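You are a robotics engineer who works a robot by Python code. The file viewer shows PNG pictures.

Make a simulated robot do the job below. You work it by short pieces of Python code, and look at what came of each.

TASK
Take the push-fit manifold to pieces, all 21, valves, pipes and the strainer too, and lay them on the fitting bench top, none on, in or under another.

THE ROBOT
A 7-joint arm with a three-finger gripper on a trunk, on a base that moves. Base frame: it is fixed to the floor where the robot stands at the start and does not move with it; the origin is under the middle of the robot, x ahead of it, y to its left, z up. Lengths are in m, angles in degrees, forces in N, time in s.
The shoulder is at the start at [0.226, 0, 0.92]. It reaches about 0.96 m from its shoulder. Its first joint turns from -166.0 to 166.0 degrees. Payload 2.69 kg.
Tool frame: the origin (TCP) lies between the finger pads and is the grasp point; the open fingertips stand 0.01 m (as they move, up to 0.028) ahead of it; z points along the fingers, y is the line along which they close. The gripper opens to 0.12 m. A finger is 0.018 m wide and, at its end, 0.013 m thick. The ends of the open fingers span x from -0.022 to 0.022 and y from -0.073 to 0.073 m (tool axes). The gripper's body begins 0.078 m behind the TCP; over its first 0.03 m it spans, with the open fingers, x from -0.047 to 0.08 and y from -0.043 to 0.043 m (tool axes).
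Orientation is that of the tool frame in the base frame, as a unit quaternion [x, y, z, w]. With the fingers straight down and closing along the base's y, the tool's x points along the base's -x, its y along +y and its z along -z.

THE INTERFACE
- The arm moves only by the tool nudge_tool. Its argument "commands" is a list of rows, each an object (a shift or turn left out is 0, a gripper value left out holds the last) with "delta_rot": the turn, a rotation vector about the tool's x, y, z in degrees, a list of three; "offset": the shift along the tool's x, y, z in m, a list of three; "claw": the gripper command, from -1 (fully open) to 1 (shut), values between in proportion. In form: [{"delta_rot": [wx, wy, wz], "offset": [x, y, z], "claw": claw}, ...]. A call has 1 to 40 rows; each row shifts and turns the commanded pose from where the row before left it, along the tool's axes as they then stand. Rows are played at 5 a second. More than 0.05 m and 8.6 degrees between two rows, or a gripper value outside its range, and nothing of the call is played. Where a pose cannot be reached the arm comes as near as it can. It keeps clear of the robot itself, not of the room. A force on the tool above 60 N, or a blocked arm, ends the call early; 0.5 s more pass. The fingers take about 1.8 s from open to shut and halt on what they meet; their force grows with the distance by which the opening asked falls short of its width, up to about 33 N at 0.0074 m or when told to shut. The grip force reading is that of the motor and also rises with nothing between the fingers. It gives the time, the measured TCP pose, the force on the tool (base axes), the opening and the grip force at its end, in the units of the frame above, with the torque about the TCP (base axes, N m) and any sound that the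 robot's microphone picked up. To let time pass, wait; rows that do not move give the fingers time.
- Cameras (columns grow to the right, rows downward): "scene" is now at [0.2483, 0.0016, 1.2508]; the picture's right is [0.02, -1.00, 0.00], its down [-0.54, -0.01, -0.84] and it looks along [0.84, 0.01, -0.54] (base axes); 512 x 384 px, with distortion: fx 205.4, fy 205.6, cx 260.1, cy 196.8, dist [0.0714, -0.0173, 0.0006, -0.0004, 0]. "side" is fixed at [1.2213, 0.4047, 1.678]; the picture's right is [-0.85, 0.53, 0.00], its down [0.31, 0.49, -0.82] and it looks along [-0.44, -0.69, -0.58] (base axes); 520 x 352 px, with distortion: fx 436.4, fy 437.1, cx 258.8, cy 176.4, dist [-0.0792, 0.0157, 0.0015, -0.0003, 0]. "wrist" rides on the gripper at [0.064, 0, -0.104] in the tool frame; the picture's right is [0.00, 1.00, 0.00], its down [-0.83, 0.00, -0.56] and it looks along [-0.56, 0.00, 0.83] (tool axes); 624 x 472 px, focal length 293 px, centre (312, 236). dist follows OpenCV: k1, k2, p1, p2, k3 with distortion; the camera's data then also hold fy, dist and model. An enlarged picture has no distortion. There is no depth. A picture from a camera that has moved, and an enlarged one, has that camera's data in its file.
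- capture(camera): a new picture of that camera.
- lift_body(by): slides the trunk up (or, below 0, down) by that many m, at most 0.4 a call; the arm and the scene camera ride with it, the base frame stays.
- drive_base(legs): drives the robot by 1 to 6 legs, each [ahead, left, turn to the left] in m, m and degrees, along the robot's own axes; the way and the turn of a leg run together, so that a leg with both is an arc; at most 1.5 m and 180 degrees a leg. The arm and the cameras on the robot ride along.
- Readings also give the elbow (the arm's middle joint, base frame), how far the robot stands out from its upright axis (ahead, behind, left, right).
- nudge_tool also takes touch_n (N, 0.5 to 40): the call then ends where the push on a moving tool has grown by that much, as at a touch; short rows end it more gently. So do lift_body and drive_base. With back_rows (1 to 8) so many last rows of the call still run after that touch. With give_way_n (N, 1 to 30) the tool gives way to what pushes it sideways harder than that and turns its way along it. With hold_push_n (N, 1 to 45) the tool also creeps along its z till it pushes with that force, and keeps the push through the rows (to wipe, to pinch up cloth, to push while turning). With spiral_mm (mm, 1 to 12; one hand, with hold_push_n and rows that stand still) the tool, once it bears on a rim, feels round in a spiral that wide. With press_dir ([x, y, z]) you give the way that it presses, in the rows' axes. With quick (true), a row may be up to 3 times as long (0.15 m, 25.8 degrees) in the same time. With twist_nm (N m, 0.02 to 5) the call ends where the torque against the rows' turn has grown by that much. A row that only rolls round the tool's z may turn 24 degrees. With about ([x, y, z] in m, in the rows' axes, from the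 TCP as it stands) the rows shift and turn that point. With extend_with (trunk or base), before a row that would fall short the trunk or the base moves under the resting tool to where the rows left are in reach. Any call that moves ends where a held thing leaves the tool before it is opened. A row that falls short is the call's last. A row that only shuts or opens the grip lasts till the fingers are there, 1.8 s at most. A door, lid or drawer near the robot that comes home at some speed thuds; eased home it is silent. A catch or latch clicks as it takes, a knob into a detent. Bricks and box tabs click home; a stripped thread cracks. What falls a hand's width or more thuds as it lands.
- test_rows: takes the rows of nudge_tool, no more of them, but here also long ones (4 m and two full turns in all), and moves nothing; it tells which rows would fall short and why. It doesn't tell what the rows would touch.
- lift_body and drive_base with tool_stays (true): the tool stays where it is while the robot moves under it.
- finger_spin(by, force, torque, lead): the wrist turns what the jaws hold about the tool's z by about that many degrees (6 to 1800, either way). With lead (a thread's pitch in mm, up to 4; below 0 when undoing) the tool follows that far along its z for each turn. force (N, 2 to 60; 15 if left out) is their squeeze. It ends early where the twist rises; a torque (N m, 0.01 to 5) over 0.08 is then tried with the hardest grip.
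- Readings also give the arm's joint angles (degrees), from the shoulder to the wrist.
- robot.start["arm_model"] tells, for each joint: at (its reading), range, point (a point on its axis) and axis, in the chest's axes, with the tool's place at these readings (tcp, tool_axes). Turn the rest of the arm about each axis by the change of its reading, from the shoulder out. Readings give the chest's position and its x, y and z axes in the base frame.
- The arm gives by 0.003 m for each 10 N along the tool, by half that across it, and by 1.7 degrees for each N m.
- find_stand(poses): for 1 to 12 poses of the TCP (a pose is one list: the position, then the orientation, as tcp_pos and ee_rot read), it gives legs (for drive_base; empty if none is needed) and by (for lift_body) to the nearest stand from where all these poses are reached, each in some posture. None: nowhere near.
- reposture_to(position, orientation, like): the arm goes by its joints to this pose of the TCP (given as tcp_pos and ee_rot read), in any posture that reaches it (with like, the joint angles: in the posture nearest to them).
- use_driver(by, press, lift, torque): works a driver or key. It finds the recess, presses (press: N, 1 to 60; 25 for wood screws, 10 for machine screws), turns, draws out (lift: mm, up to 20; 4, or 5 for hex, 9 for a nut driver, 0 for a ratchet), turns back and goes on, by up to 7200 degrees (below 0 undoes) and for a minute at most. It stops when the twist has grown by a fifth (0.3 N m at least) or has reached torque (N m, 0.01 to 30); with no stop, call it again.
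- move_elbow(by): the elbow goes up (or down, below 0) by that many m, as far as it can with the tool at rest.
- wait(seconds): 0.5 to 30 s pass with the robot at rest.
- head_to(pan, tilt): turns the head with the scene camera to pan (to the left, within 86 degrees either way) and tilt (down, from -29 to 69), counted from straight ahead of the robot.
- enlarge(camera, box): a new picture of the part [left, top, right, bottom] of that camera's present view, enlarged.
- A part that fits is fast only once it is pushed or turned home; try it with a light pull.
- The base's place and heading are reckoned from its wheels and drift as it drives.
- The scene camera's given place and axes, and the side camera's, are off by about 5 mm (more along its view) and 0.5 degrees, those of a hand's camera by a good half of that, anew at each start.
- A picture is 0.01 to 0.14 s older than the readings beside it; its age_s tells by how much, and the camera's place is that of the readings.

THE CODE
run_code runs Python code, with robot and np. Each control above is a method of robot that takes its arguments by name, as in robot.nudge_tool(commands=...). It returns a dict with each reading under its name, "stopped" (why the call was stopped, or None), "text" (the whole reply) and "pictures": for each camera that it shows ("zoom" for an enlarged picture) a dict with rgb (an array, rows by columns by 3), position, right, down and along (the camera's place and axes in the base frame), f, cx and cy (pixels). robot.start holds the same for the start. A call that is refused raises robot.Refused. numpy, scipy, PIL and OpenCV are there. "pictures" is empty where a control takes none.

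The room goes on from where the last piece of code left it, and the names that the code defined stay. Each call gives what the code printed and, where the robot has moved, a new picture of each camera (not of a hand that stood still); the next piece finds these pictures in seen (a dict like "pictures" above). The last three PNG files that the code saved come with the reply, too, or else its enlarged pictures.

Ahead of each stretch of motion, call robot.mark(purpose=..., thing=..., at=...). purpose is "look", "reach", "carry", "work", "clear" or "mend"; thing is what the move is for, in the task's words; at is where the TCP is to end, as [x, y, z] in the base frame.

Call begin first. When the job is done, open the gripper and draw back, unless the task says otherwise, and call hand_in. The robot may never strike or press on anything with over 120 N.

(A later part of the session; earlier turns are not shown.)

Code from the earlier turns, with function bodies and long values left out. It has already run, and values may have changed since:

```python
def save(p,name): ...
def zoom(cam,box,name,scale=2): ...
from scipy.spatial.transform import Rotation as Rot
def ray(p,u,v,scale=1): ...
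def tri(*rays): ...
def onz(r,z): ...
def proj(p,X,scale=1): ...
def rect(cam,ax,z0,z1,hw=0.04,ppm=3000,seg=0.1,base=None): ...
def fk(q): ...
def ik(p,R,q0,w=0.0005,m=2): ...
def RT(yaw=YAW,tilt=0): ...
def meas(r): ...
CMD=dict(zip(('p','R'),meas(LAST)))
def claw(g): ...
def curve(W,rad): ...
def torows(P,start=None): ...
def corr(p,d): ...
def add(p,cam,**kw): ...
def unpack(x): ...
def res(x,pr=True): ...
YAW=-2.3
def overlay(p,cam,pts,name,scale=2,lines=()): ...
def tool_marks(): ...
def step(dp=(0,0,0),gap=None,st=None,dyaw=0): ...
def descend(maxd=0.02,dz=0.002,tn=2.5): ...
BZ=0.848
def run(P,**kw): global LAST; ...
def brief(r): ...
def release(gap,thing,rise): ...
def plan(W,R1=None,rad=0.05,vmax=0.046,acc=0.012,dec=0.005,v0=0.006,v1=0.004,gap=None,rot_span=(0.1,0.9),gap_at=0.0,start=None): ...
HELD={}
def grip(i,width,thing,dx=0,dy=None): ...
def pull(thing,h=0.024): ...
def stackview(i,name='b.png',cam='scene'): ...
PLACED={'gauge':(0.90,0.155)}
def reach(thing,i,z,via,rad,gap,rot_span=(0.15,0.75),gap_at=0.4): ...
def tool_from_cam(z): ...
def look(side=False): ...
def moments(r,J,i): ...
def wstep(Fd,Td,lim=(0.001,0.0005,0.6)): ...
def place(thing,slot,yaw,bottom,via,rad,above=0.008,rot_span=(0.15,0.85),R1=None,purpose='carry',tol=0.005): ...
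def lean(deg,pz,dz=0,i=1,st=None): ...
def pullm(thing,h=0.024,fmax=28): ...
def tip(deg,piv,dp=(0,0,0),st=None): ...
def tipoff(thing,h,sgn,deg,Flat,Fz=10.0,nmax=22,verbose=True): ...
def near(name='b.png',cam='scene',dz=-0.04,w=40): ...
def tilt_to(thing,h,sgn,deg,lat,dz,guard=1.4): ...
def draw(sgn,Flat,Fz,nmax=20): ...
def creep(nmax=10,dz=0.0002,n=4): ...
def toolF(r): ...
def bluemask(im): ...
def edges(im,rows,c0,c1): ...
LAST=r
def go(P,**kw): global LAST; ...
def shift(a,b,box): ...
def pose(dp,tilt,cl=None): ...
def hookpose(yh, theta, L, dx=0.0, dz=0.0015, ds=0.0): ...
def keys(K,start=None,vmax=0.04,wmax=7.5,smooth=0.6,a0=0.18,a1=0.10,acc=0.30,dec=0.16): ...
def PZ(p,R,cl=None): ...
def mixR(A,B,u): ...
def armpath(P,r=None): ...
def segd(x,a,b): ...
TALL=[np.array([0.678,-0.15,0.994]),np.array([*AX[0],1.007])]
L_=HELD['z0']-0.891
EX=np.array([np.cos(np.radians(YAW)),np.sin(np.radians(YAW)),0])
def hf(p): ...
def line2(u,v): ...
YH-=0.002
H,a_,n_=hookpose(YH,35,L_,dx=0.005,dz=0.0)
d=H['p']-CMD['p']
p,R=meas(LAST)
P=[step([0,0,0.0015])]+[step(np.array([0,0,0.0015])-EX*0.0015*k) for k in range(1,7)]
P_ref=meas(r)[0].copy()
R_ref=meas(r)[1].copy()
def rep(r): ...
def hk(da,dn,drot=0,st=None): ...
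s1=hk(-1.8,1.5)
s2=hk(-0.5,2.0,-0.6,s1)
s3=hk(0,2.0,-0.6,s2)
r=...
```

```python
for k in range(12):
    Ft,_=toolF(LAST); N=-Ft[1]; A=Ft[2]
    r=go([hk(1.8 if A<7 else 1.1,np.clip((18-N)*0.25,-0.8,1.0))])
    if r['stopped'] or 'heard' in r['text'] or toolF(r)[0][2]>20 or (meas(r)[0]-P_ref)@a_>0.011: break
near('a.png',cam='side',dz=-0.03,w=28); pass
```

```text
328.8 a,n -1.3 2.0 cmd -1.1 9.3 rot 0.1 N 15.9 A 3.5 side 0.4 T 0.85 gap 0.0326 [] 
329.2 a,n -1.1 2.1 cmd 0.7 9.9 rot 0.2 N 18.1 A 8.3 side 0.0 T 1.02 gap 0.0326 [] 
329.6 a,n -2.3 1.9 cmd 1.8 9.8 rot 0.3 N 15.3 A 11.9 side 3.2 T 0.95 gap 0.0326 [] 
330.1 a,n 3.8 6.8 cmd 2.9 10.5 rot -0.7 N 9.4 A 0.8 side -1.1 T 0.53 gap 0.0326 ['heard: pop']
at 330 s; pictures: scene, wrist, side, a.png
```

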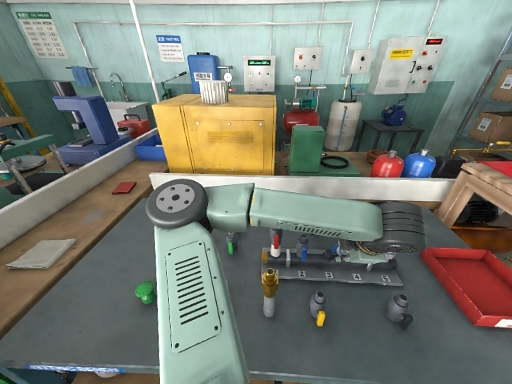

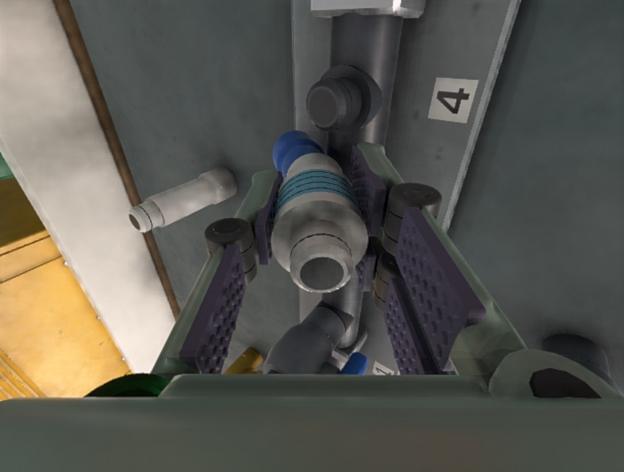

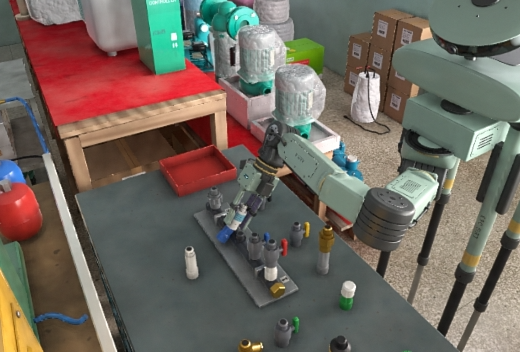

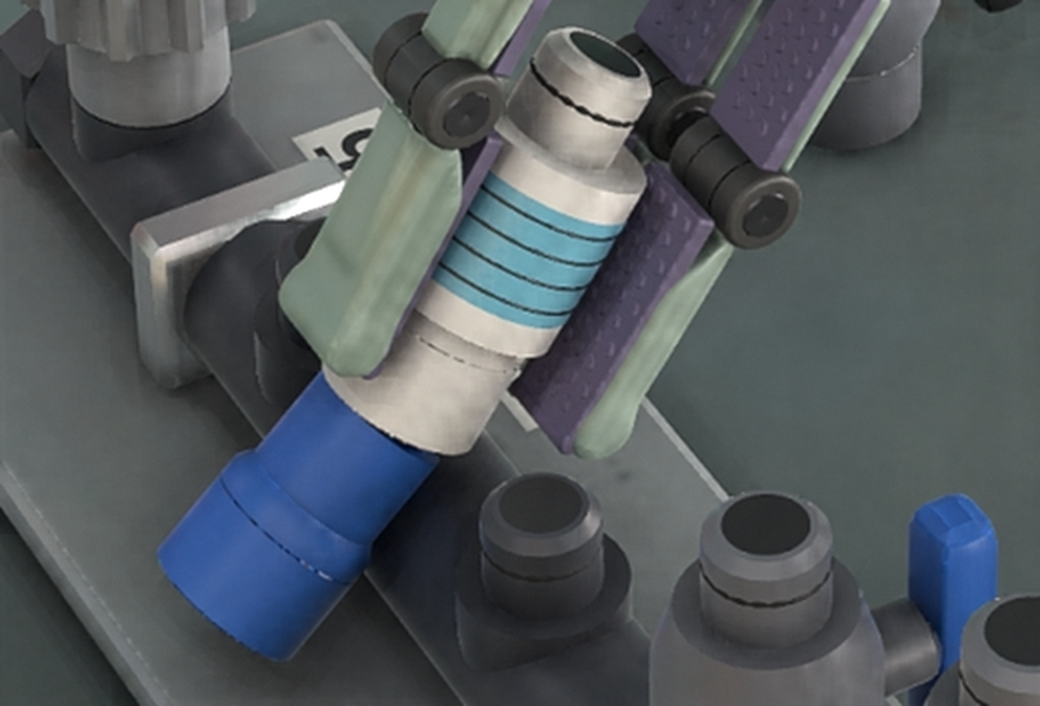

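```python
Cc=P_ref+(-1.4*a_+1.9*n_)*1e-3-L_*a_+0.0145*n_; print('rim corner',hf(Cc))
Cc[2]=0.857
def upright(C,theta,L):
    th=np.radians(theta); ez=np.array([0,0,1.]); a=-np.sin(th)*EX+np.cos(th)*ez; n=-np.cos(th)*EX-np.sin(th)*ez
    return dict(p=C-0.0145*n+L*a,R=np.column_stack([np.cross(n,-a),n,-a]),claw=CMD['claw'])
U=[upright(Cc,t,L_+0.0055) for t in (35,32,27,21,15,9,4,1,0)]
print(np.round((U[0]['p']-P_ref)@np.array([a_,n_]).T*1e3,1))
robot.mark(purpose='work',thing='stand the loose blue pipe upright and lift the flow meter off it',at=list(U[-1]['p']+[0,0,0.02]))
mid=dict(p=(CMD['p']+U[0]['p'])/2,R=mixR(CMD['R'],U[0]['R'],0.5),claw=CMD['claw'])
r=run([mid]+U,touch_n=None) if False else run([mid]+U)
near('a.png',cam='side',dz=-0.04,w=28); look() 
near('c.png',cam='side',dz=-0.04,w=28); pass
```

```text
rim corner [ 27.8  35.6 857.8]
[3.5 2.3]
t 332.5 tcp [ 0.8565 -0.3626  0.9456] d(mm) [ 1.2 -0.2  1.2] drot [0.   0.   0.36] F [0.6, -0.9, 0.1] T [0.0, 0.02, 0.03] gap 0.0325 grip 32.5 q7 20.3 elbow [0.7115, -0.0384, 1.1131]
at 333 s; pictures: scene, wrist, side, a.png, b.png, c.png
```

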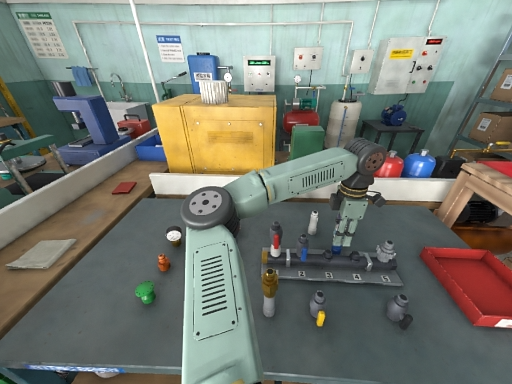

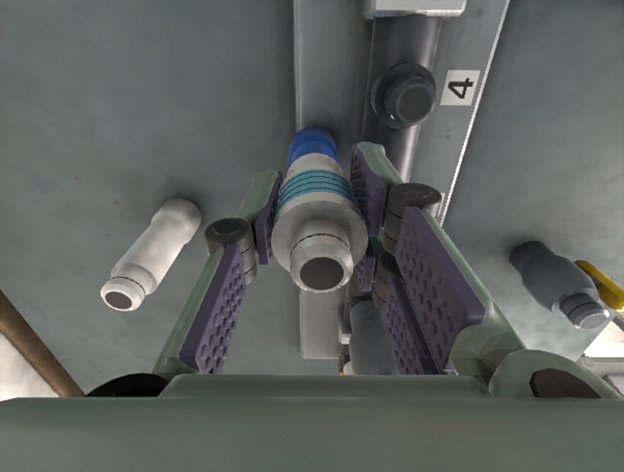

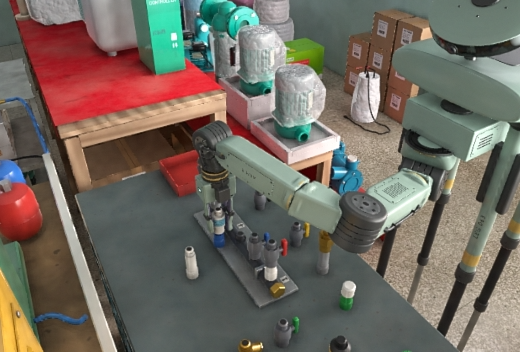

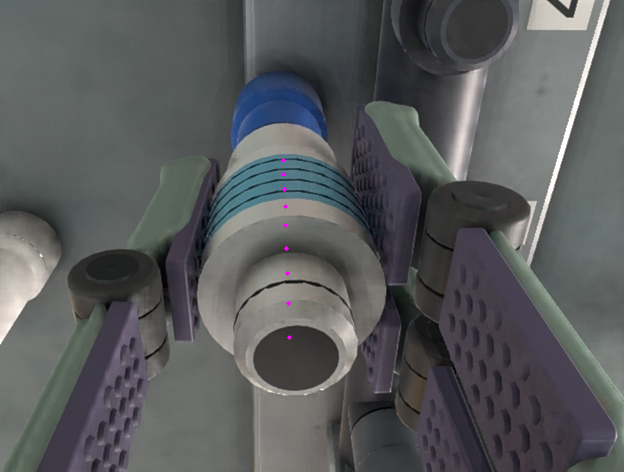

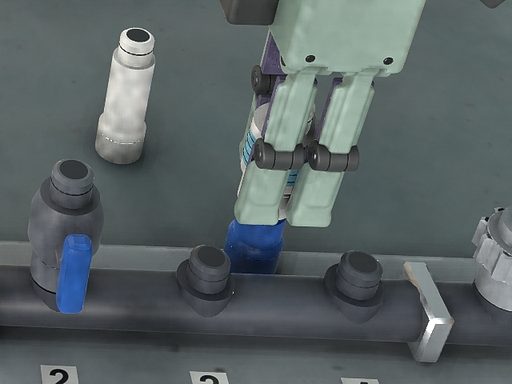

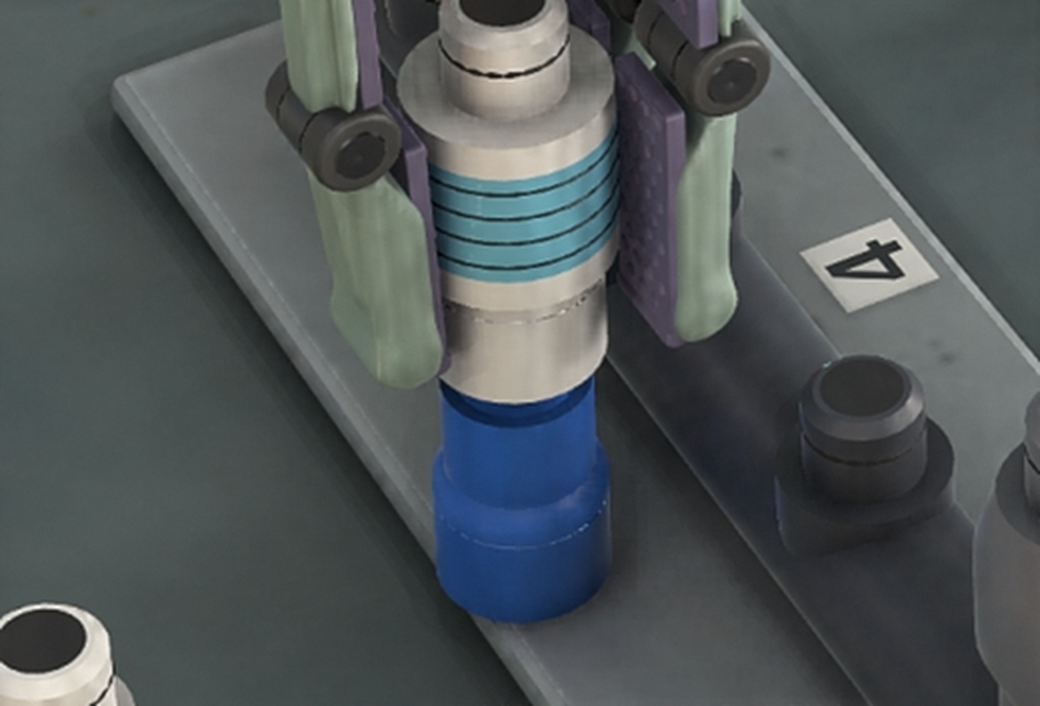

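```python
PIPE=meas(LAST)[0][:2].copy(); print(PIPE)
Y90=YAW+90
p=CMD['p']
def carry(thing,slot,zp,K,R1,above=0.007,tol=0.005):
    robot.mark(purpose='carry',thing=thing,at=[*slot,zp])
    P=keys(list(K)+[PZ([*slot,zp+above],R1)],smooth=0.35,a0=0.12,a1=0.08,acc=0.2,dec=0.12)
    t=robot.test_rows(commands=torows(P))['text']
    if 'every row' not in t: raise RuntimeError(t)
    r=run(P)
    if r['stopped']: raise RuntimeError('stopped')
    r=descend(maxd=0.018)
    if not r['stopped']: raise RuntimeError('no touch')
    e=meas(r)[0][2]-zp; print('touch height error mm',round(e*1e3,1))
    if abs(e)>tol: raise RuntimeError('touch at unexpected height')
    PLACED[thing]=tuple(slot); return r
slot=(0.96,-0.405); zp=BZ+HELD['z0']-0.934
r=place('flow meter',slot,Y90,0.934,[[p[0],p[1],p[2]+0.030],[*slot,p[2]+0.030]],[0.012,0.04])
near('a.png',cam='side',dz=-0.0,w=45); pass
```

```text
[ 0.8565 -0.3626]
t 334.6 tcp [ 0.9597 -0.4051  0.8943] d(mm) [-0.3 -0.1 -0.6] drot [0.08 0.08 0.19] F [-0.1, -0.2, 0.3] T [-0.01, -0.01, -0.02] gap 0.0325 grip 32.9 q7 36.1 elbow [0.7278, -0.13, 1.0926] 
t 336.4 tcp [ 0.9613 -0.4028  0.8858] d(mm) [1.3 2.2 0. ] drot [0.08 0.08 0.19] F [-0.3, -0.3, 0.2] T [-0.02, 0.0, -0.04] gap 0.0325 grip 32.5 q7 36.2 elbow [0.7315, -0.1253, 1.0914] STOP stopped in row 6: the force on the tool changed by as much as was aske
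touch height error mm -1.1
at 336 s; pictures: scene, wrist, side, a.png
```

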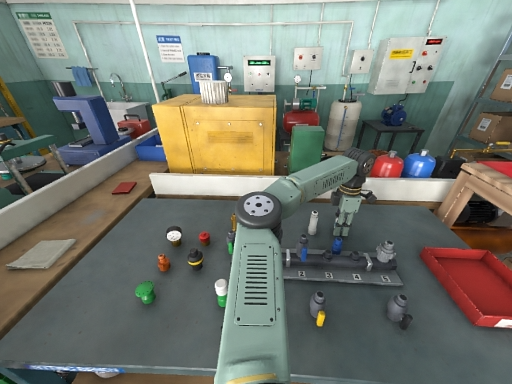

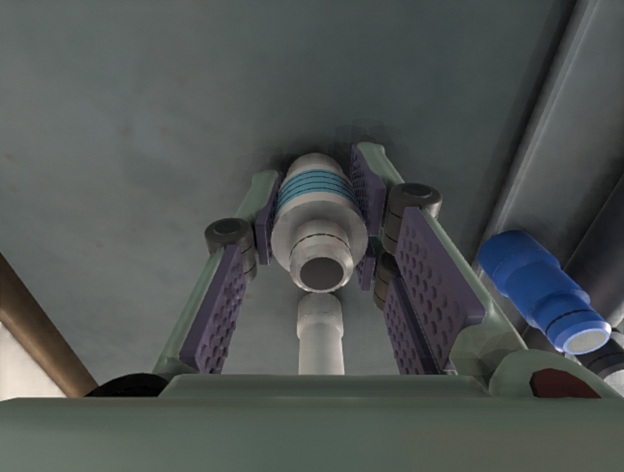

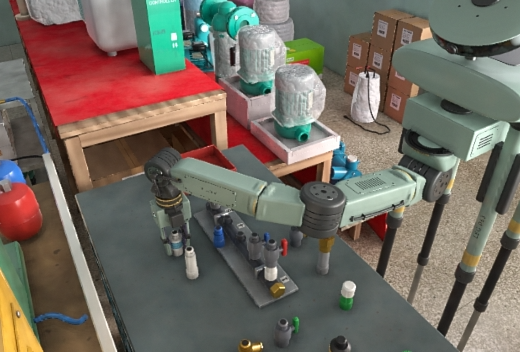

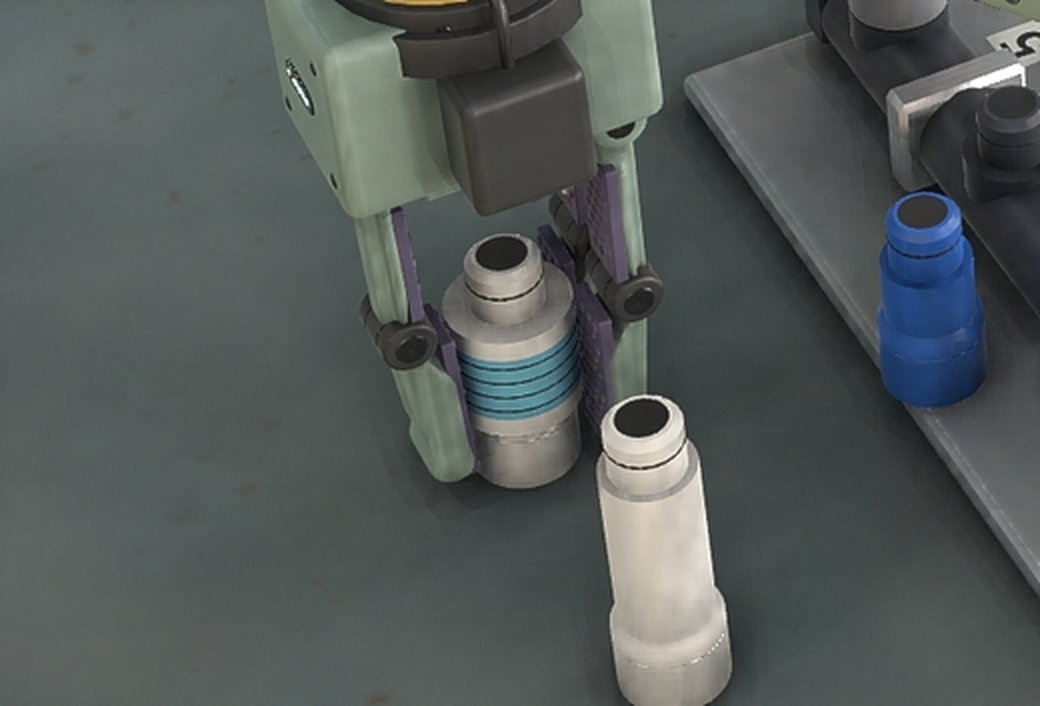

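```python
zoom('side',[295,195,365,285],'c.png',scale=1)
release(0.048,'flow meter',0.07)
p=CMD['p']
robot.mark(purpose='reach',thing='blue pipe',at=[*PIPE,0.914])
P=plan([[p[0],p[1],0.968],[*PIPE,0.968],[*PIPE,0.9145]],rad=[0.02,0.02],gap=0.037,gap_at=0.4,dec=0.004)
print(robot.test_rows(commands=torows(P))['text'])
for q,pts in armpath(P)[::3]: print(np.round(pts[3],3),[round(min(segd(x,pts[1],pts[3]),segd(x,pts[3],pts[5])),3) for x in TALL])
k=next(i for i,q in enumerate(P) if i>len(P)//2 and q['p'][2]<0.952)
r=run(P[:k]); REST=P[k:]
look()
zoom('side',[295,195,365,285],'b.png',scale=1); pass
```

```text
t 337.6 tcp [ 0.9613 -0.4029  0.8858] d(mm) [1.3 2.1 0. ] drot [0.08 0.08 0.19] F [0.4, 0.3, -0.2] T [0.01, 0.01, 0.0] gap 0.048 grip 0.0 q7 36.2 elbow [0.7315, -0.1253, 1.0914] 
    ['mean force: [0.0, 0.12, 0.14]']
every row is in reach
[ 0.731 -0.128  1.093] [np.float64(0.091), np.float64(0.104)]
[ 0.722 -0.119  1.129] [np.float64(0.121), np.float64(0.148)]
[ 0.71  -0.051  1.134] [np.float64(0.148), np.float64(0.161)]
[ 0.71  -0.035  1.116] [np.float64(0.144), np.float64(0.139)]
t 339.5 tcp [ 0.858  -0.3633  0.9578] d(mm) [ 0.5 -0.3  1.6] drot [-0.08 -0.08  0.19] F [0.1, 1.2, 1.1] T [0.01, -0.01, -0.02] gap 0.0371 grip 0.0 q7 21.6 elbow [0.7084, -0.0411, 1.1314]
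at 340 s; pictures: scene, wrist, side, c.png, a.png, b.png
```

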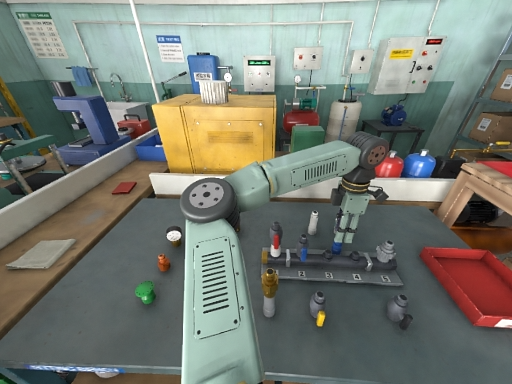

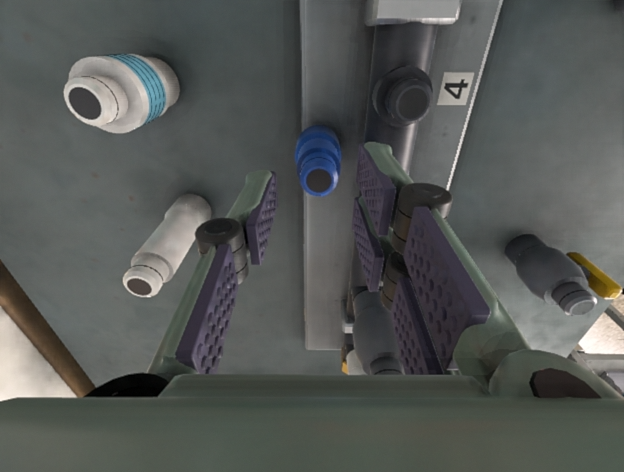

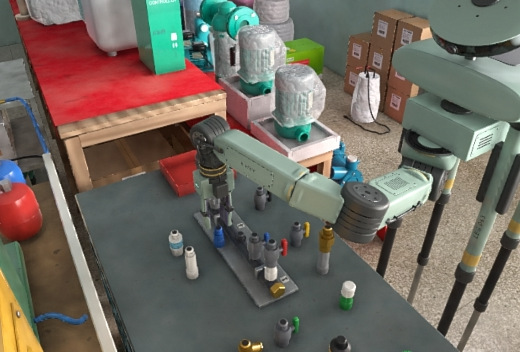

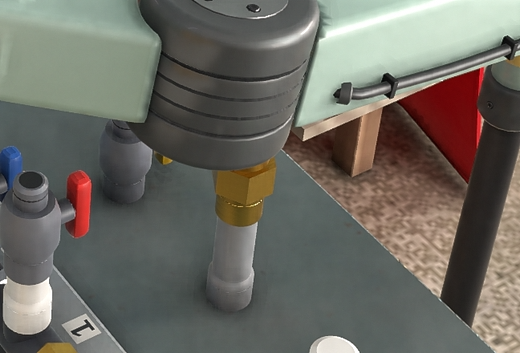

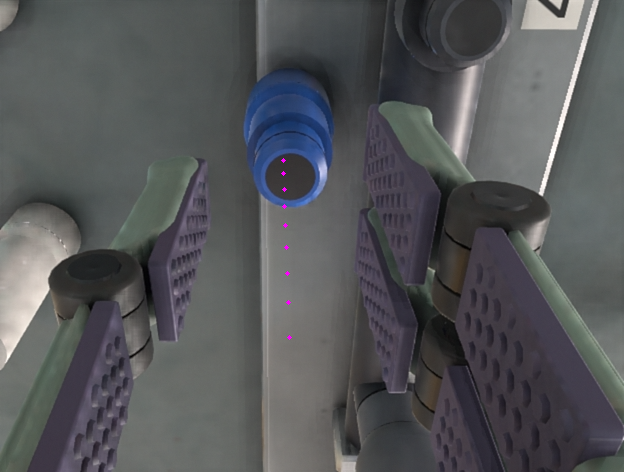

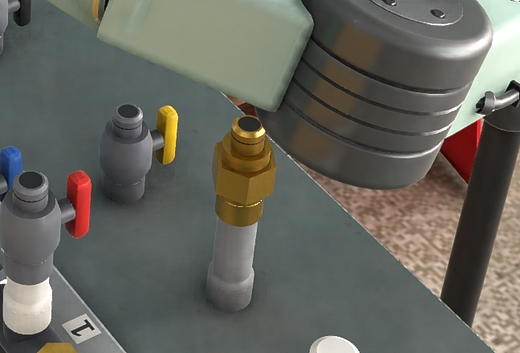

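```python
off=np.array([-0.0008,0.0003,-0.001])
P=[step(off,st=q) for q in REST]; a=step(gap=0.014,st=P[-1])
r=run(P+[a,a,a,a]); HELD['z0']=meas(r)[0][2]
assert 0.020<r['finger_gap']<0.027 and r['grip_force']>20
p=CMD['p']; slot=(0.68,-0.355)
r=place('blue pipe',slot,Y90,0.857,[[p[0],p[1],p[2]+0.068],[*slot,p[2]+0.068]],[0.03,0.05])
```

```text
t 342.1 tcp [ 0.856  -0.3604  0.9161] d(mm) [0.3 1.9 2.6] drot [0.08 0.08 0.19] F [-0.1, -1.0, -0.3] T [0.0, 0.01, -0.01] gap 0.0242 grip 30.3 q7 20.5 elbow [0.7073, -0.0334, 1.113] 
    ['mean force: [0.05, -0.07, -0.16]']
t 344.7 tcp [ 0.6799 -0.3541  0.9158] d(mm) [-0.1  0.9  0.7] drot [0.08 0.08 0.19] F [0.0, 0.1, 0.4] T [0.01, -0.02, 0.0] gap 0.0242 grip 30.1 q7 -4.4 elbow [0.6906, 0.0059, 1.136] 
t 346.9 tcp [ 0.68   -0.3526  0.9028] d(mm) [0.  2.4 0. ] drot [-0.08  0.08  0.19] F [-0.5, 0.5, -0.3] T [0.01, 0.01, -0.01] gap 0.0242 grip 29.9 q7 -4.6 elbow [0.6914, 0.0067, 1.1295] STOP stopped in row 8: the force on the tool changed by as much as was aske
touch height error mm -4.3
at 347 s; pictures: scene, wrist, side
```

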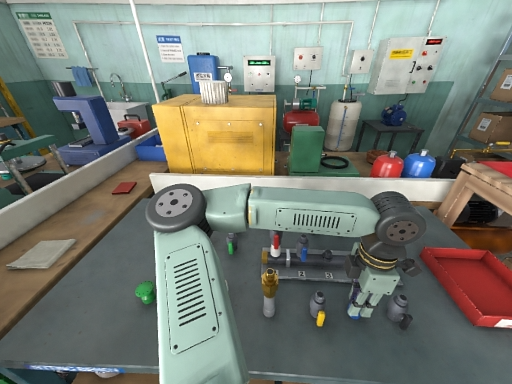

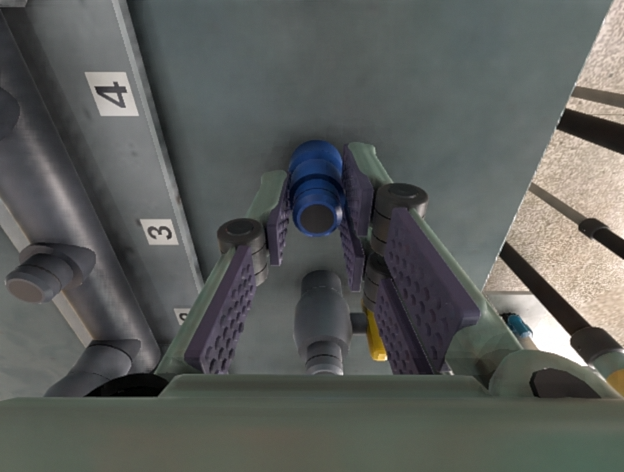

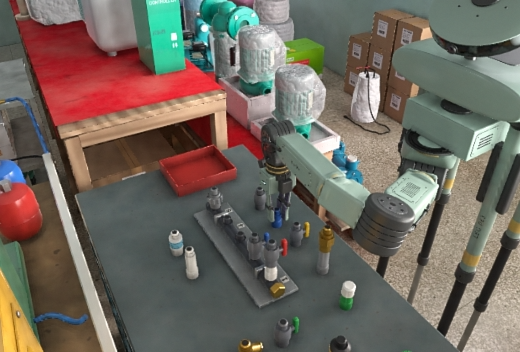

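```python
release(0.040,'blue pipe',0.06)
p=CMD['p']; P2=np.array([0.678,-0.150])
robot.mark(purpose='reach',thing='check valve on the grey pipe',at=[*P2,0.953])
P=plan([[p[0],p[1],1.05],[*P2,1.05],[*P2,1.028]],R1=RT(57.7),rad=[0.09,0.012],gap=0.056,gap_at=0.3,rot_span=(0.2,0.9),v1=0.008)
print(robot.test_rows(commands=torows(P))['text'])
for q in P: print(np.round(q['p'],3),end=' ')
for q,pts in armpath(P)[::3]: print(np.round(q),np.round(pts[3],3))
r=run(P)
look(side=True)
```

```text
t 347.6 tcp [ 0.68   -0.3526  0.9028] d(mm) [0.  2.4 0. ] drot [-0.08  0.08  0.19] F [0.1, -1.1, 0.1] T [-0.02, -0.01, -0.01] gap 0.0404 grip 0.1 q7 -4.6 elbow [0.6914, 0.0067, 1.1295] 
    ['mean force: [-0.02, -0.12, 0.06]']
every row is in reach
[ 0.68  -0.355  0.915] [ 0.68  -0.355  0.938] [ 0.68  -0.354  0.974] [ 0.68  -0.342  1.016] [ 0.68  -0.307  1.043] [ 0.679 -0.268  1.05 ] [ 0.679 -0.233  1.05 ] [ 0.679 -0.203  1.05 ] [ 0.678 -0.178  1.05 ] [ 0.678 -0.158  1.05 ] [ 0.678 -0.15   1.038] [ 0.678 -0.15   1.028] [-30. 105.  78. 126.  71.  91.  -4.] [0.69  0.006 1.133]
[-32. 110.  65. 119.  60. 100.   2.] [0.673 0.011 1.17 ]
[-45. 102.  53. 123.  58. 113.  28.] [0.638 0.089 1.127]
[-60. 101.  51. 125.  56. 113.  46.] [0.571 0.149 1.126]
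t 350.4 tcp [ 0.6768 -0.1487  1.03  ] d(mm) [-1.2  1.3  2. ] drot [0.2  0.11 0.3 ] F [-0.4, 0.5, 0.7] T [-0.01, 0.01, 0.03] gap 0.0566 grip 0.1 q7 52.6 elbow [0.5277, 0.1621, 1.1551]
at 350 s; pictures: scene, wrist, side, a.png, b.png, c.png
```

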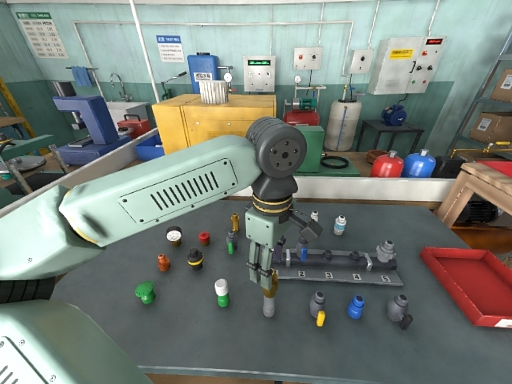

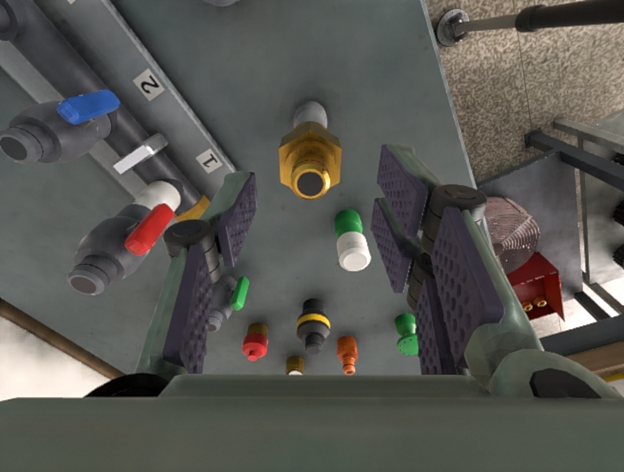

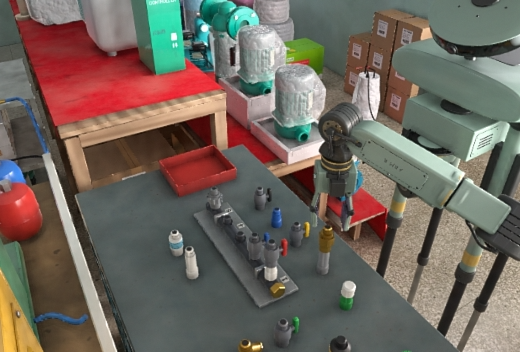

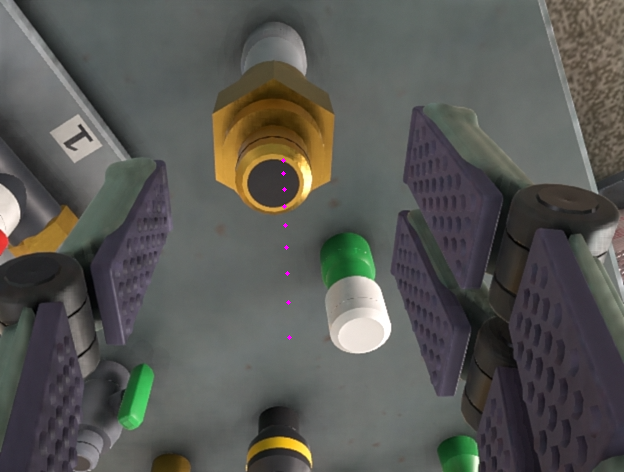

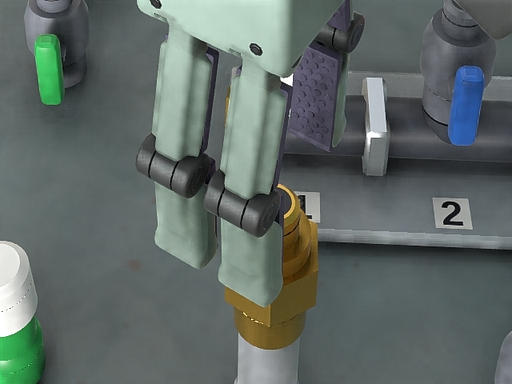

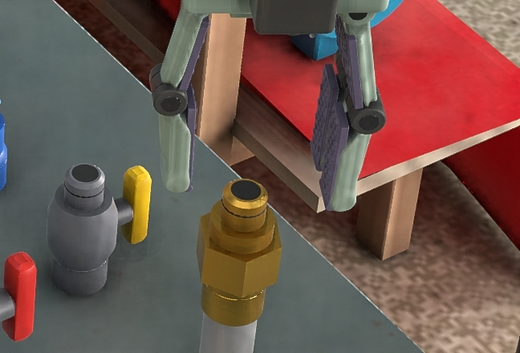

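```python
P=plan([[0.6802,-0.1505,1.01],[0.6802,-0.1505,0.951]],rad=0.005,gap=0.050,gap_at=0.2,dec=0.004)
r=run(P); look(side=True)
```

```text
t 352.0 tcp [ 0.6793 -0.1502  0.9548] d(mm) [-0.9  0.3  3.8] drot [0.2  0.11 0.3 ] F [-0.5, 1.1, 0.2] T [-0.02, 0.01, 0.0] gap 0.0503 grip 0.1 q7 51.6 elbow [0.5328, 0.1726, 1.126]
at 352 s; pictures: scene, wrist, side, a.png, b.png, c.png
```

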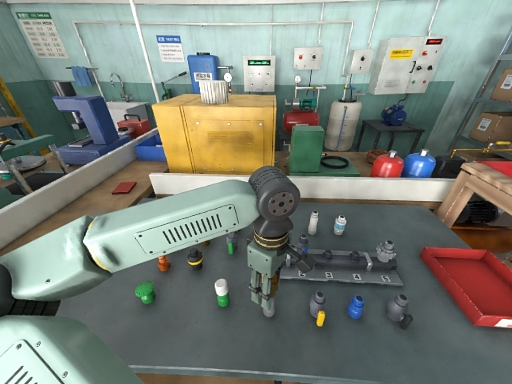

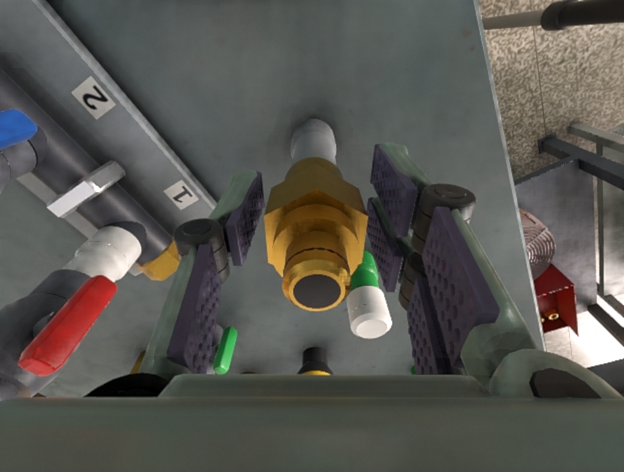

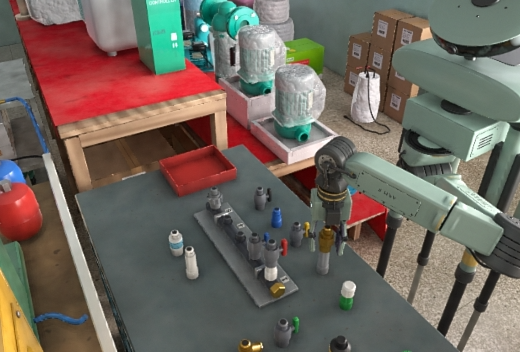

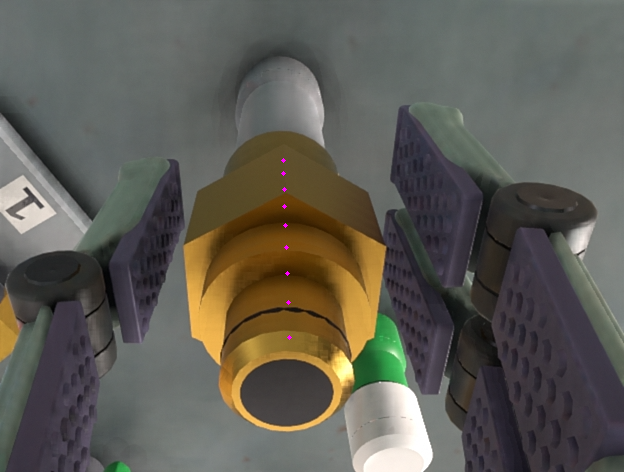

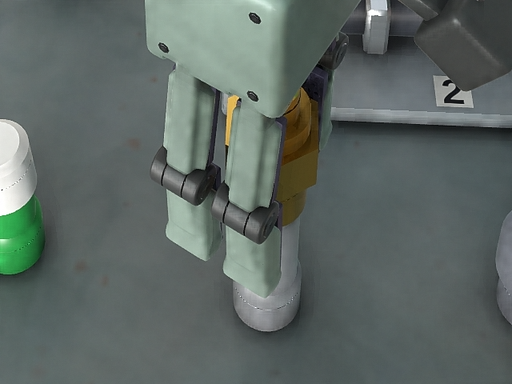

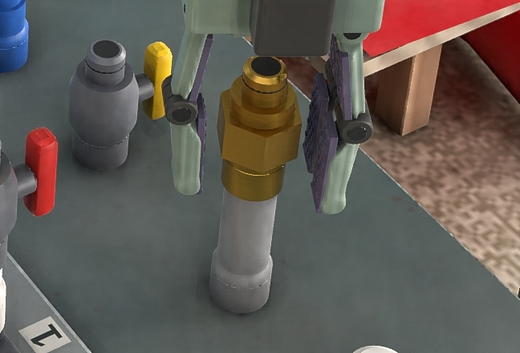

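```python
p,R=meas(LAST); CMD['p']=p.copy()
a=step(gap=0.020); r=run([a,a,a,a]); HELD['z0']=meas(r)[0][2]
assert 0.031<r['finger_gap']<0.038 and r['grip_force']>20
L_=HELD['z0']-BZ; print('L',L_)
def byb(b,R,L): return PZ(np.array(b)-L*R[:,2],R)
H,a_,n_=hookpose(YH,35,L_,dx=0.007,dz=0.010)
Hb=H['p']-L_*a_
K=[byb([p[0],p[1]-0.003,0.945],CMD['R'],L_),byb([0.735,-0.335,0.945],mixR(CMD['R'],H['R'],0.45),L_),byb([Hb[0]+0.008,Hb[1],0.935],H['R'],L_),H]
P=keys(K,smooth=0.5); print(len(P),robot.test_rows(commands=torows(P))['text'])
for q,(qq,pts) in zip(P,armpath(P)): print(np.round(q['p'],3),np.round(q['p']+L_*q['R'][:,2],3),np.round(pts[3],3),np.round(pts[5],3),round(min(segd(TALL[1],pts[1],pts[3]),segd(TALL[1],pts[3],pts[5])),3))
```

```text
t 353.6 tcp [ 0.6793 -0.1502  0.955 ] d(mm) [0.  0.  0.2] drot [0.2  0.11 0.3 ] F [-0.3, 0.0, -0.6] T [-0.03, -0.01, -0.02] gap 0.0335 grip 33.2 q7 51.6 elbow [0.5328, 0.1726, 1.126] 
    ['mean force: [-0.06, 0.02, 0.24]']
L 0.10699999999999998
16 every row is in reach
[ 0.679 -0.151  0.967] [ 0.679 -0.151  0.86 ] [0.531 0.171 1.13 ] [ 0.679 -0.151  1.203] 0.242
[ 0.679 -0.151  0.991] [ 0.679 -0.151  0.884] [0.531 0.167 1.141] [ 0.679 -0.151  1.226] 0.262
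[ 0.679 -0.153  1.025] [ 0.68  -0.153  0.918] [0.531 0.161 1.158] [ 0.679 -0.153  1.26 ] 0.291
[ 0.682 -0.168  1.048] [ 0.684 -0.169  0.941] [0.537 0.149 1.175] [ 0.676 -0.167  1.284] 0.311
[ 0.687 -0.203  1.051] [ 0.695 -0.205  0.944] [0.552 0.131 1.193] [ 0.669 -0.198  1.285] 0.315
[ 0.693 -0.241  1.05 ] [ 0.707 -0.245  0.944] [0.566 0.108 1.212] [ 0.661 -0.233  1.283] 0.317
[ 0.699 -0.279  1.049] [ 0.719 -0.284  0.944] [0.58  0.082 1.231] [ 0.653 -0.269  1.28 ] 0.32
[ 0.706 -0.315  1.048] [ 0.733 -0.32   0.944] [0.6   0.054 1.238] [ 0.646 -0.303  1.275] 0.318
[ 0.725 -0.335  1.043] [ 0.761 -0.34   0.942] [0.615 0.037 1.237] [ 0.647 -0.322  1.264] 0.309
[ 0.751 -0.344  1.036] [ 0.797 -0.349  0.939] [0.622 0.028 1.235] [ 0.652 -0.332  1.249] 0.298
[ 0.776 -0.352  1.029] [ 0.83  -0.356  0.936] [0.63  0.018 1.234] [ 0.658 -0.343  1.232] 0.286
[ 0.792 -0.358  1.018] [ 0.852 -0.361  0.929] [0.637 0.009 1.231] [ 0.662 -0.351  1.214] 0.274
[ 0.796 -0.359  1.   ] [ 0.857 -0.362  0.912] [0.642 0.006 1.228] [ 0.662 -0.354  1.193] 0.263
[ 0.794 -0.36   0.982] [ 0.856 -0.362  0.895] [0.646 0.004 1.223] [ 0.66  -0.354  1.175] 0.254
[ 0.793 -0.36   0.97 ] [ 0.854 -0.362  0.882] [0.649 0.003 1.219] [ 0.658 -0.354  1.163] 0.247
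[ 0.792 -0.36   0.963] [ 0.853 -0.362  0.875] [0.651 0.002 1.217] [ 0.657 -0.354  1.156] 0.243
at 354 s; pictures: scene, wrist, side
```

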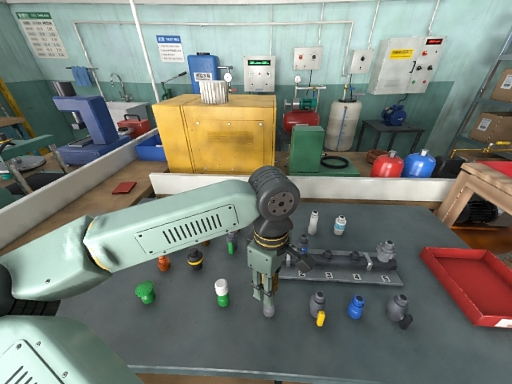

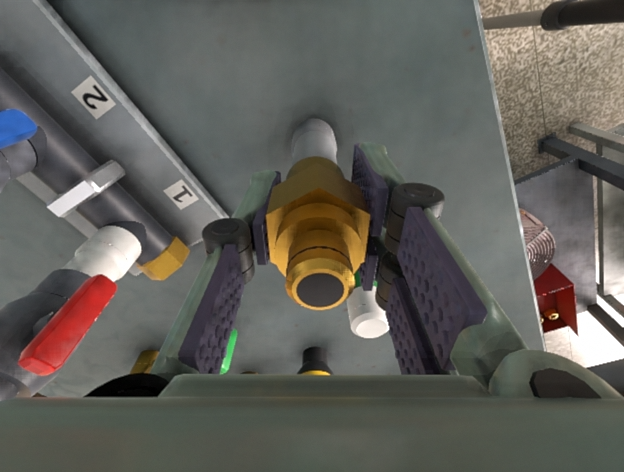

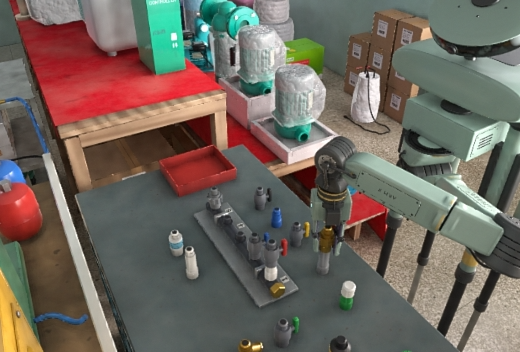

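```python
robot.mark(purpose='carry',thing='check valve with its pipe, to hook the pipe behind the header',at=list(H['p']))
r=run(P); assert not r['stopped']
def hook_in(name):
    global H,a_,n_,P_ref,R_ref
    H,a_,n_=hookpose(YH,35,L_,dx=0.004,dz=0.0)
    robot.mark(purpose='work',thing='hook the %s behind the header tube'%name,at=list(H['p']))
    m,_=meas(LAST); d=H['p']-m
    P=[step(d*u) for u in (0.4,0.7,0.9)]+[step(d+[0,0,-0.002*k]) for k in (0.5,1.5,2.5)]
    r=run(P,touch_n=2.5)
    print('vs planned rim touch',np.round((meas(r)[0]-H['p'])*1e3,1))
    assert r['stopped'] and abs(meas(r)[0][2]-H['p'][2])<0.005
    CMD['p']=meas(r)[0].copy()
    P=[step([0,0,0.0008])]+[step(np.array([0,0,0.0008])-EX*0.0015*k) for k in range(1,8)]
    r=run(P,touch_n=3.5)
    P_ref=meas(r)[0].copy(); R_ref=meas(r)[1].copy()
    print(np.round((P_ref-H['p'])*1e3,1), toolF(r)); return r
r=hook_in('grey pipe')
near('a.png',cam='side',dz=-0.035,w=34); pass
```

```text
t 357.1 tcp [ 0.7939 -0.3613  0.961 ] d(mm) [ 2.  -1.5 -2. ] drot [0.28 0.18 0.09] F [0.1, -0.2, -1.7] T [0.02, -0.01, -0.01] gap 0.0335 grip 33.1 q7 -6.7 elbow [0.68, 0.0048, 1.1615] 
t 358.6 tcp [ 0.7943 -0.358   0.9536] d(mm) [0.4 0.5 0. ] drot [0.28 0.18 0.09] F [-0.9, 0.4, -1.1] T [-0.01, -0.01, 0.02] gap 0.0335 grip 32.8 q7 -7.1 elbow [0.6786, 0.0043, 1.1572] STOP stopped in row 5: the force on the tool changed by as much as was aske
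vs planned rim touch [-1.6  2.   0.6]
t 360.8 tcp [ 0.7882 -0.3574  0.953 ] d(mm) [ 0.   0.4 -1.4] drot [0.2  0.25 0.07] F [-0.2, 0.3, -2.3] T [0.0, -0.01, -0.01] gap 0.0335 grip 32.4 q7 -7.8 elbow [0.6791, 0.0065, 1.1592] STOP stopped in row 8: the force on the tool changed by as much as was aske
[-7.7  2.6  0. ] (array([-0.2844,  1.485 ,  1.7703]), array([0.01  , 0.0054, 0.0084]))
at 361 s; pictures: scene, wrist, side, a.png
```

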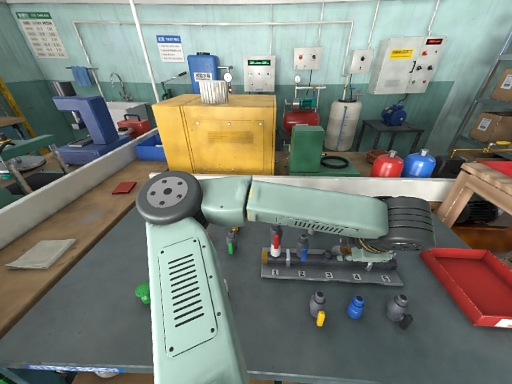

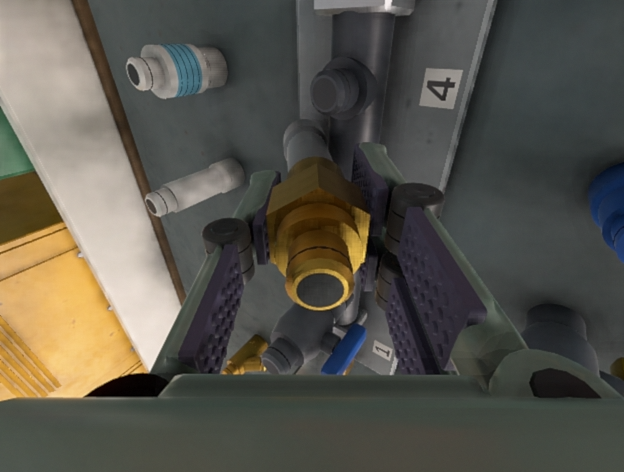

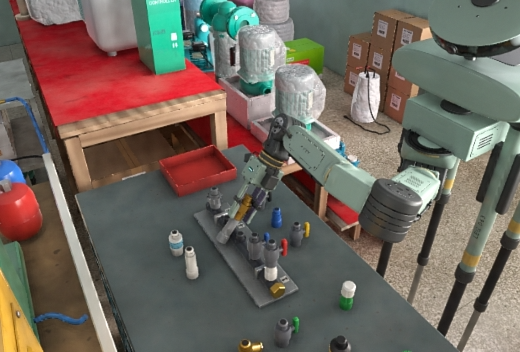

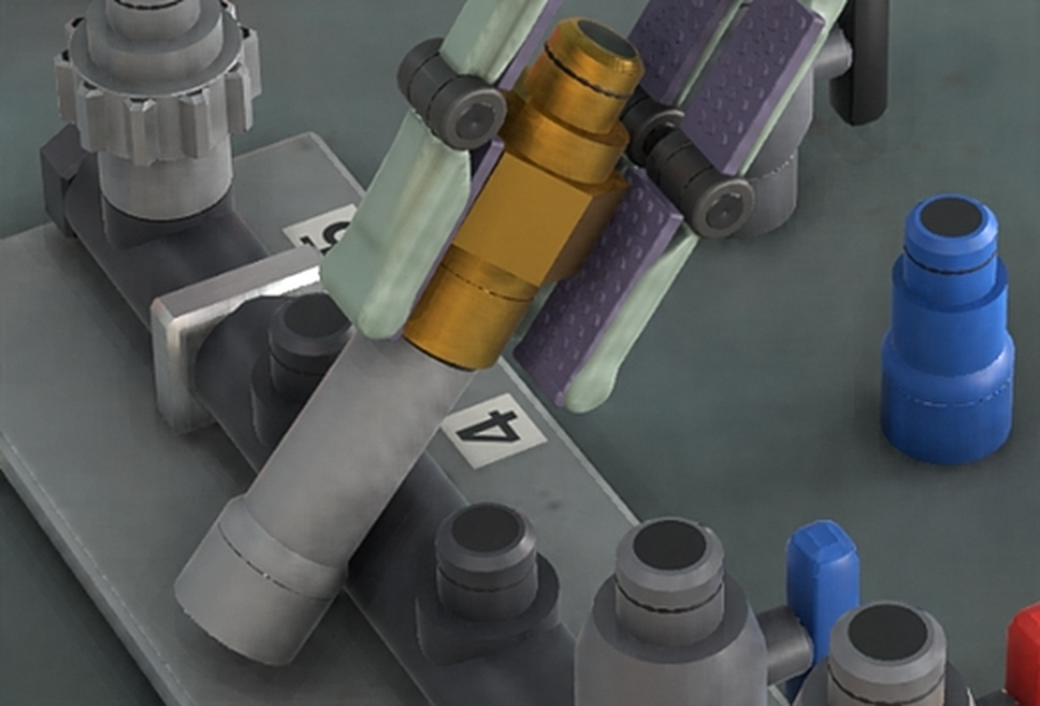

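```python
look()
near('c.png',cam='side',dz=-0.02,w=16)
print(LAST['text'])
```

```text
time_s: 360.8
tcp_pos: [0.7882, -0.3574, 0.953]
ee_rot: [-0.661, 0.688, -0.214, 0.208]
contact_force: [-0.2, 0.3, -2.3]
torque: [0.0, -0.01, -0.01]
finger_gap: 0.0335
grip_force: 32.4
joint angles: [-31.5, 109.2, 78.6, 129.7, 102.5, 90.9, -7.8]
elbow: [0.6791, 0.0065, 1.1592]
joints allow a turn about the tool's z of: [180.0, -170.0]
trunk travel left (down, up): [-0.61, 0.003]
robot x, y, heading: [0.1465, -0.1422, 0.3]
stands out: [0.68, 0.306, 0.306, 0.306]
chest position: [0.2743, -0.1408, 1.033]
chest axes: [[1.0, 0.0035, -0.0002], [-0.0035, 1.0, 0.0001], [0.0002, -0.0001, 1.0]]
head pan, tilt: [1.0, 32.6]
stopped in row 8: the force on the tool changed by as much as was asked; the commanded pose now lies on the row's line, as far along as the tool got
at 361 s; pictures: a.png, b.png, c.png
```

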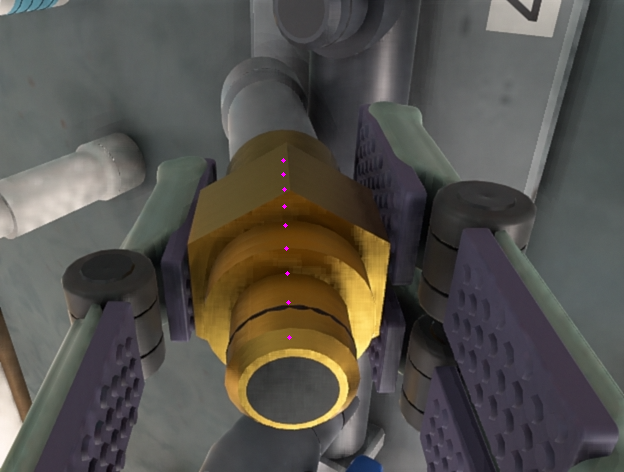

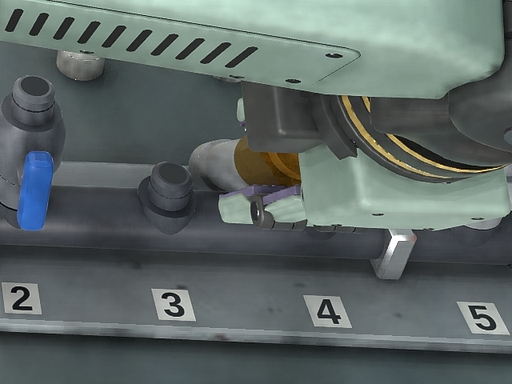

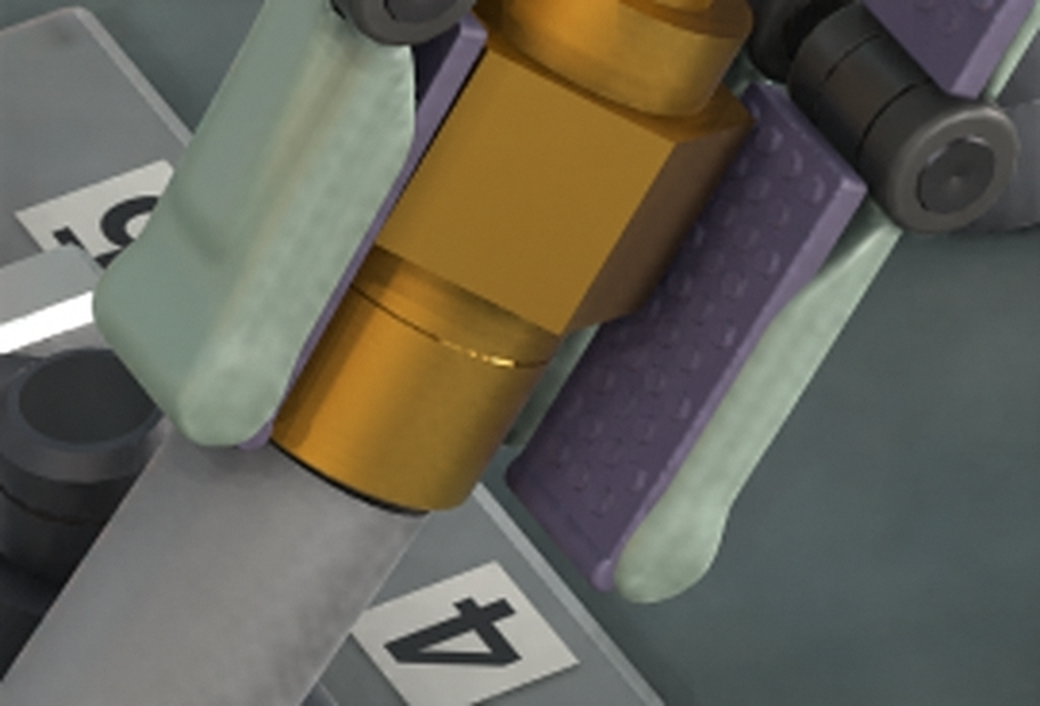

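```python
robot.mark(purpose='work',thing='pull the check valve off the hooked grey pipe',at=list(CMD['p']+0.018*a_))
G=np.array([0,0,-1.9])
def NA(r):
    p,R=meas(r); F=R.T@(np.array(r['contact_force'])-G); return -F[1],F[2]
s1=hk(0.8,2.0,-0.5); s2=hk(0.8,2.0,-0.5,s1); s3=hk(0.8,2.0,-0.5,s2)
r=go([s1,s2,s3])
for k in range(10):
    N,A=NA(LAST)
    r=go([hk(1.7 if A<7 else 1.1,np.clip((max(8,min(13,A+2))-N)*0.5,-0.8,2.0),-0.3)])
    if r['stopped'] or 'heard' in r['text'] or NA(r)[1]>20 or (meas(r)[0]-P_ref)@a_>0.012: break
near('a.png',cam='side',dz=-0.035,w=34); pass
```

```text
361.8 a,n 4.8 2.0 cmd 3.5 5.2 rot -0.1 N 5.0 A 3.5 side -0.2 T 0.52 gap 0.0335 [] 
362.3 a,n 6.4 4.3 cmd 5.2 6.1 rot -0.4 N 5.7 A 4.3 side 0.6 T 0.49 gap 0.0335 [] 
363.0 a,n 6.8 4.1 cmd 6.9 6.8 rot -0.9 N 5.5 A 3.6 side 0.8 T 0.59 gap 0.0335 [] 
363.4 a,n 8.9 5.2 cmd 8.6 7.5 rot -0.9 N 6.2 A 4.9 side -0.6 T 0.62 gap 0.0335 [] 
363.9 a,n 8.9 5.6 cmd 10.3 7.9 rot -0.9 N 7.3 A 5.2 side 0.6 T 0.64 gap 0.0335 [] 
364.4 a,n 13.5 5.2 cmd 12.0 7.7 rot -1.6 N 4.1 A 3.8 side -0.6 T 0.63 gap 0.0335 []
at 364 s; pictures: scene, wrist, side, a.png
```

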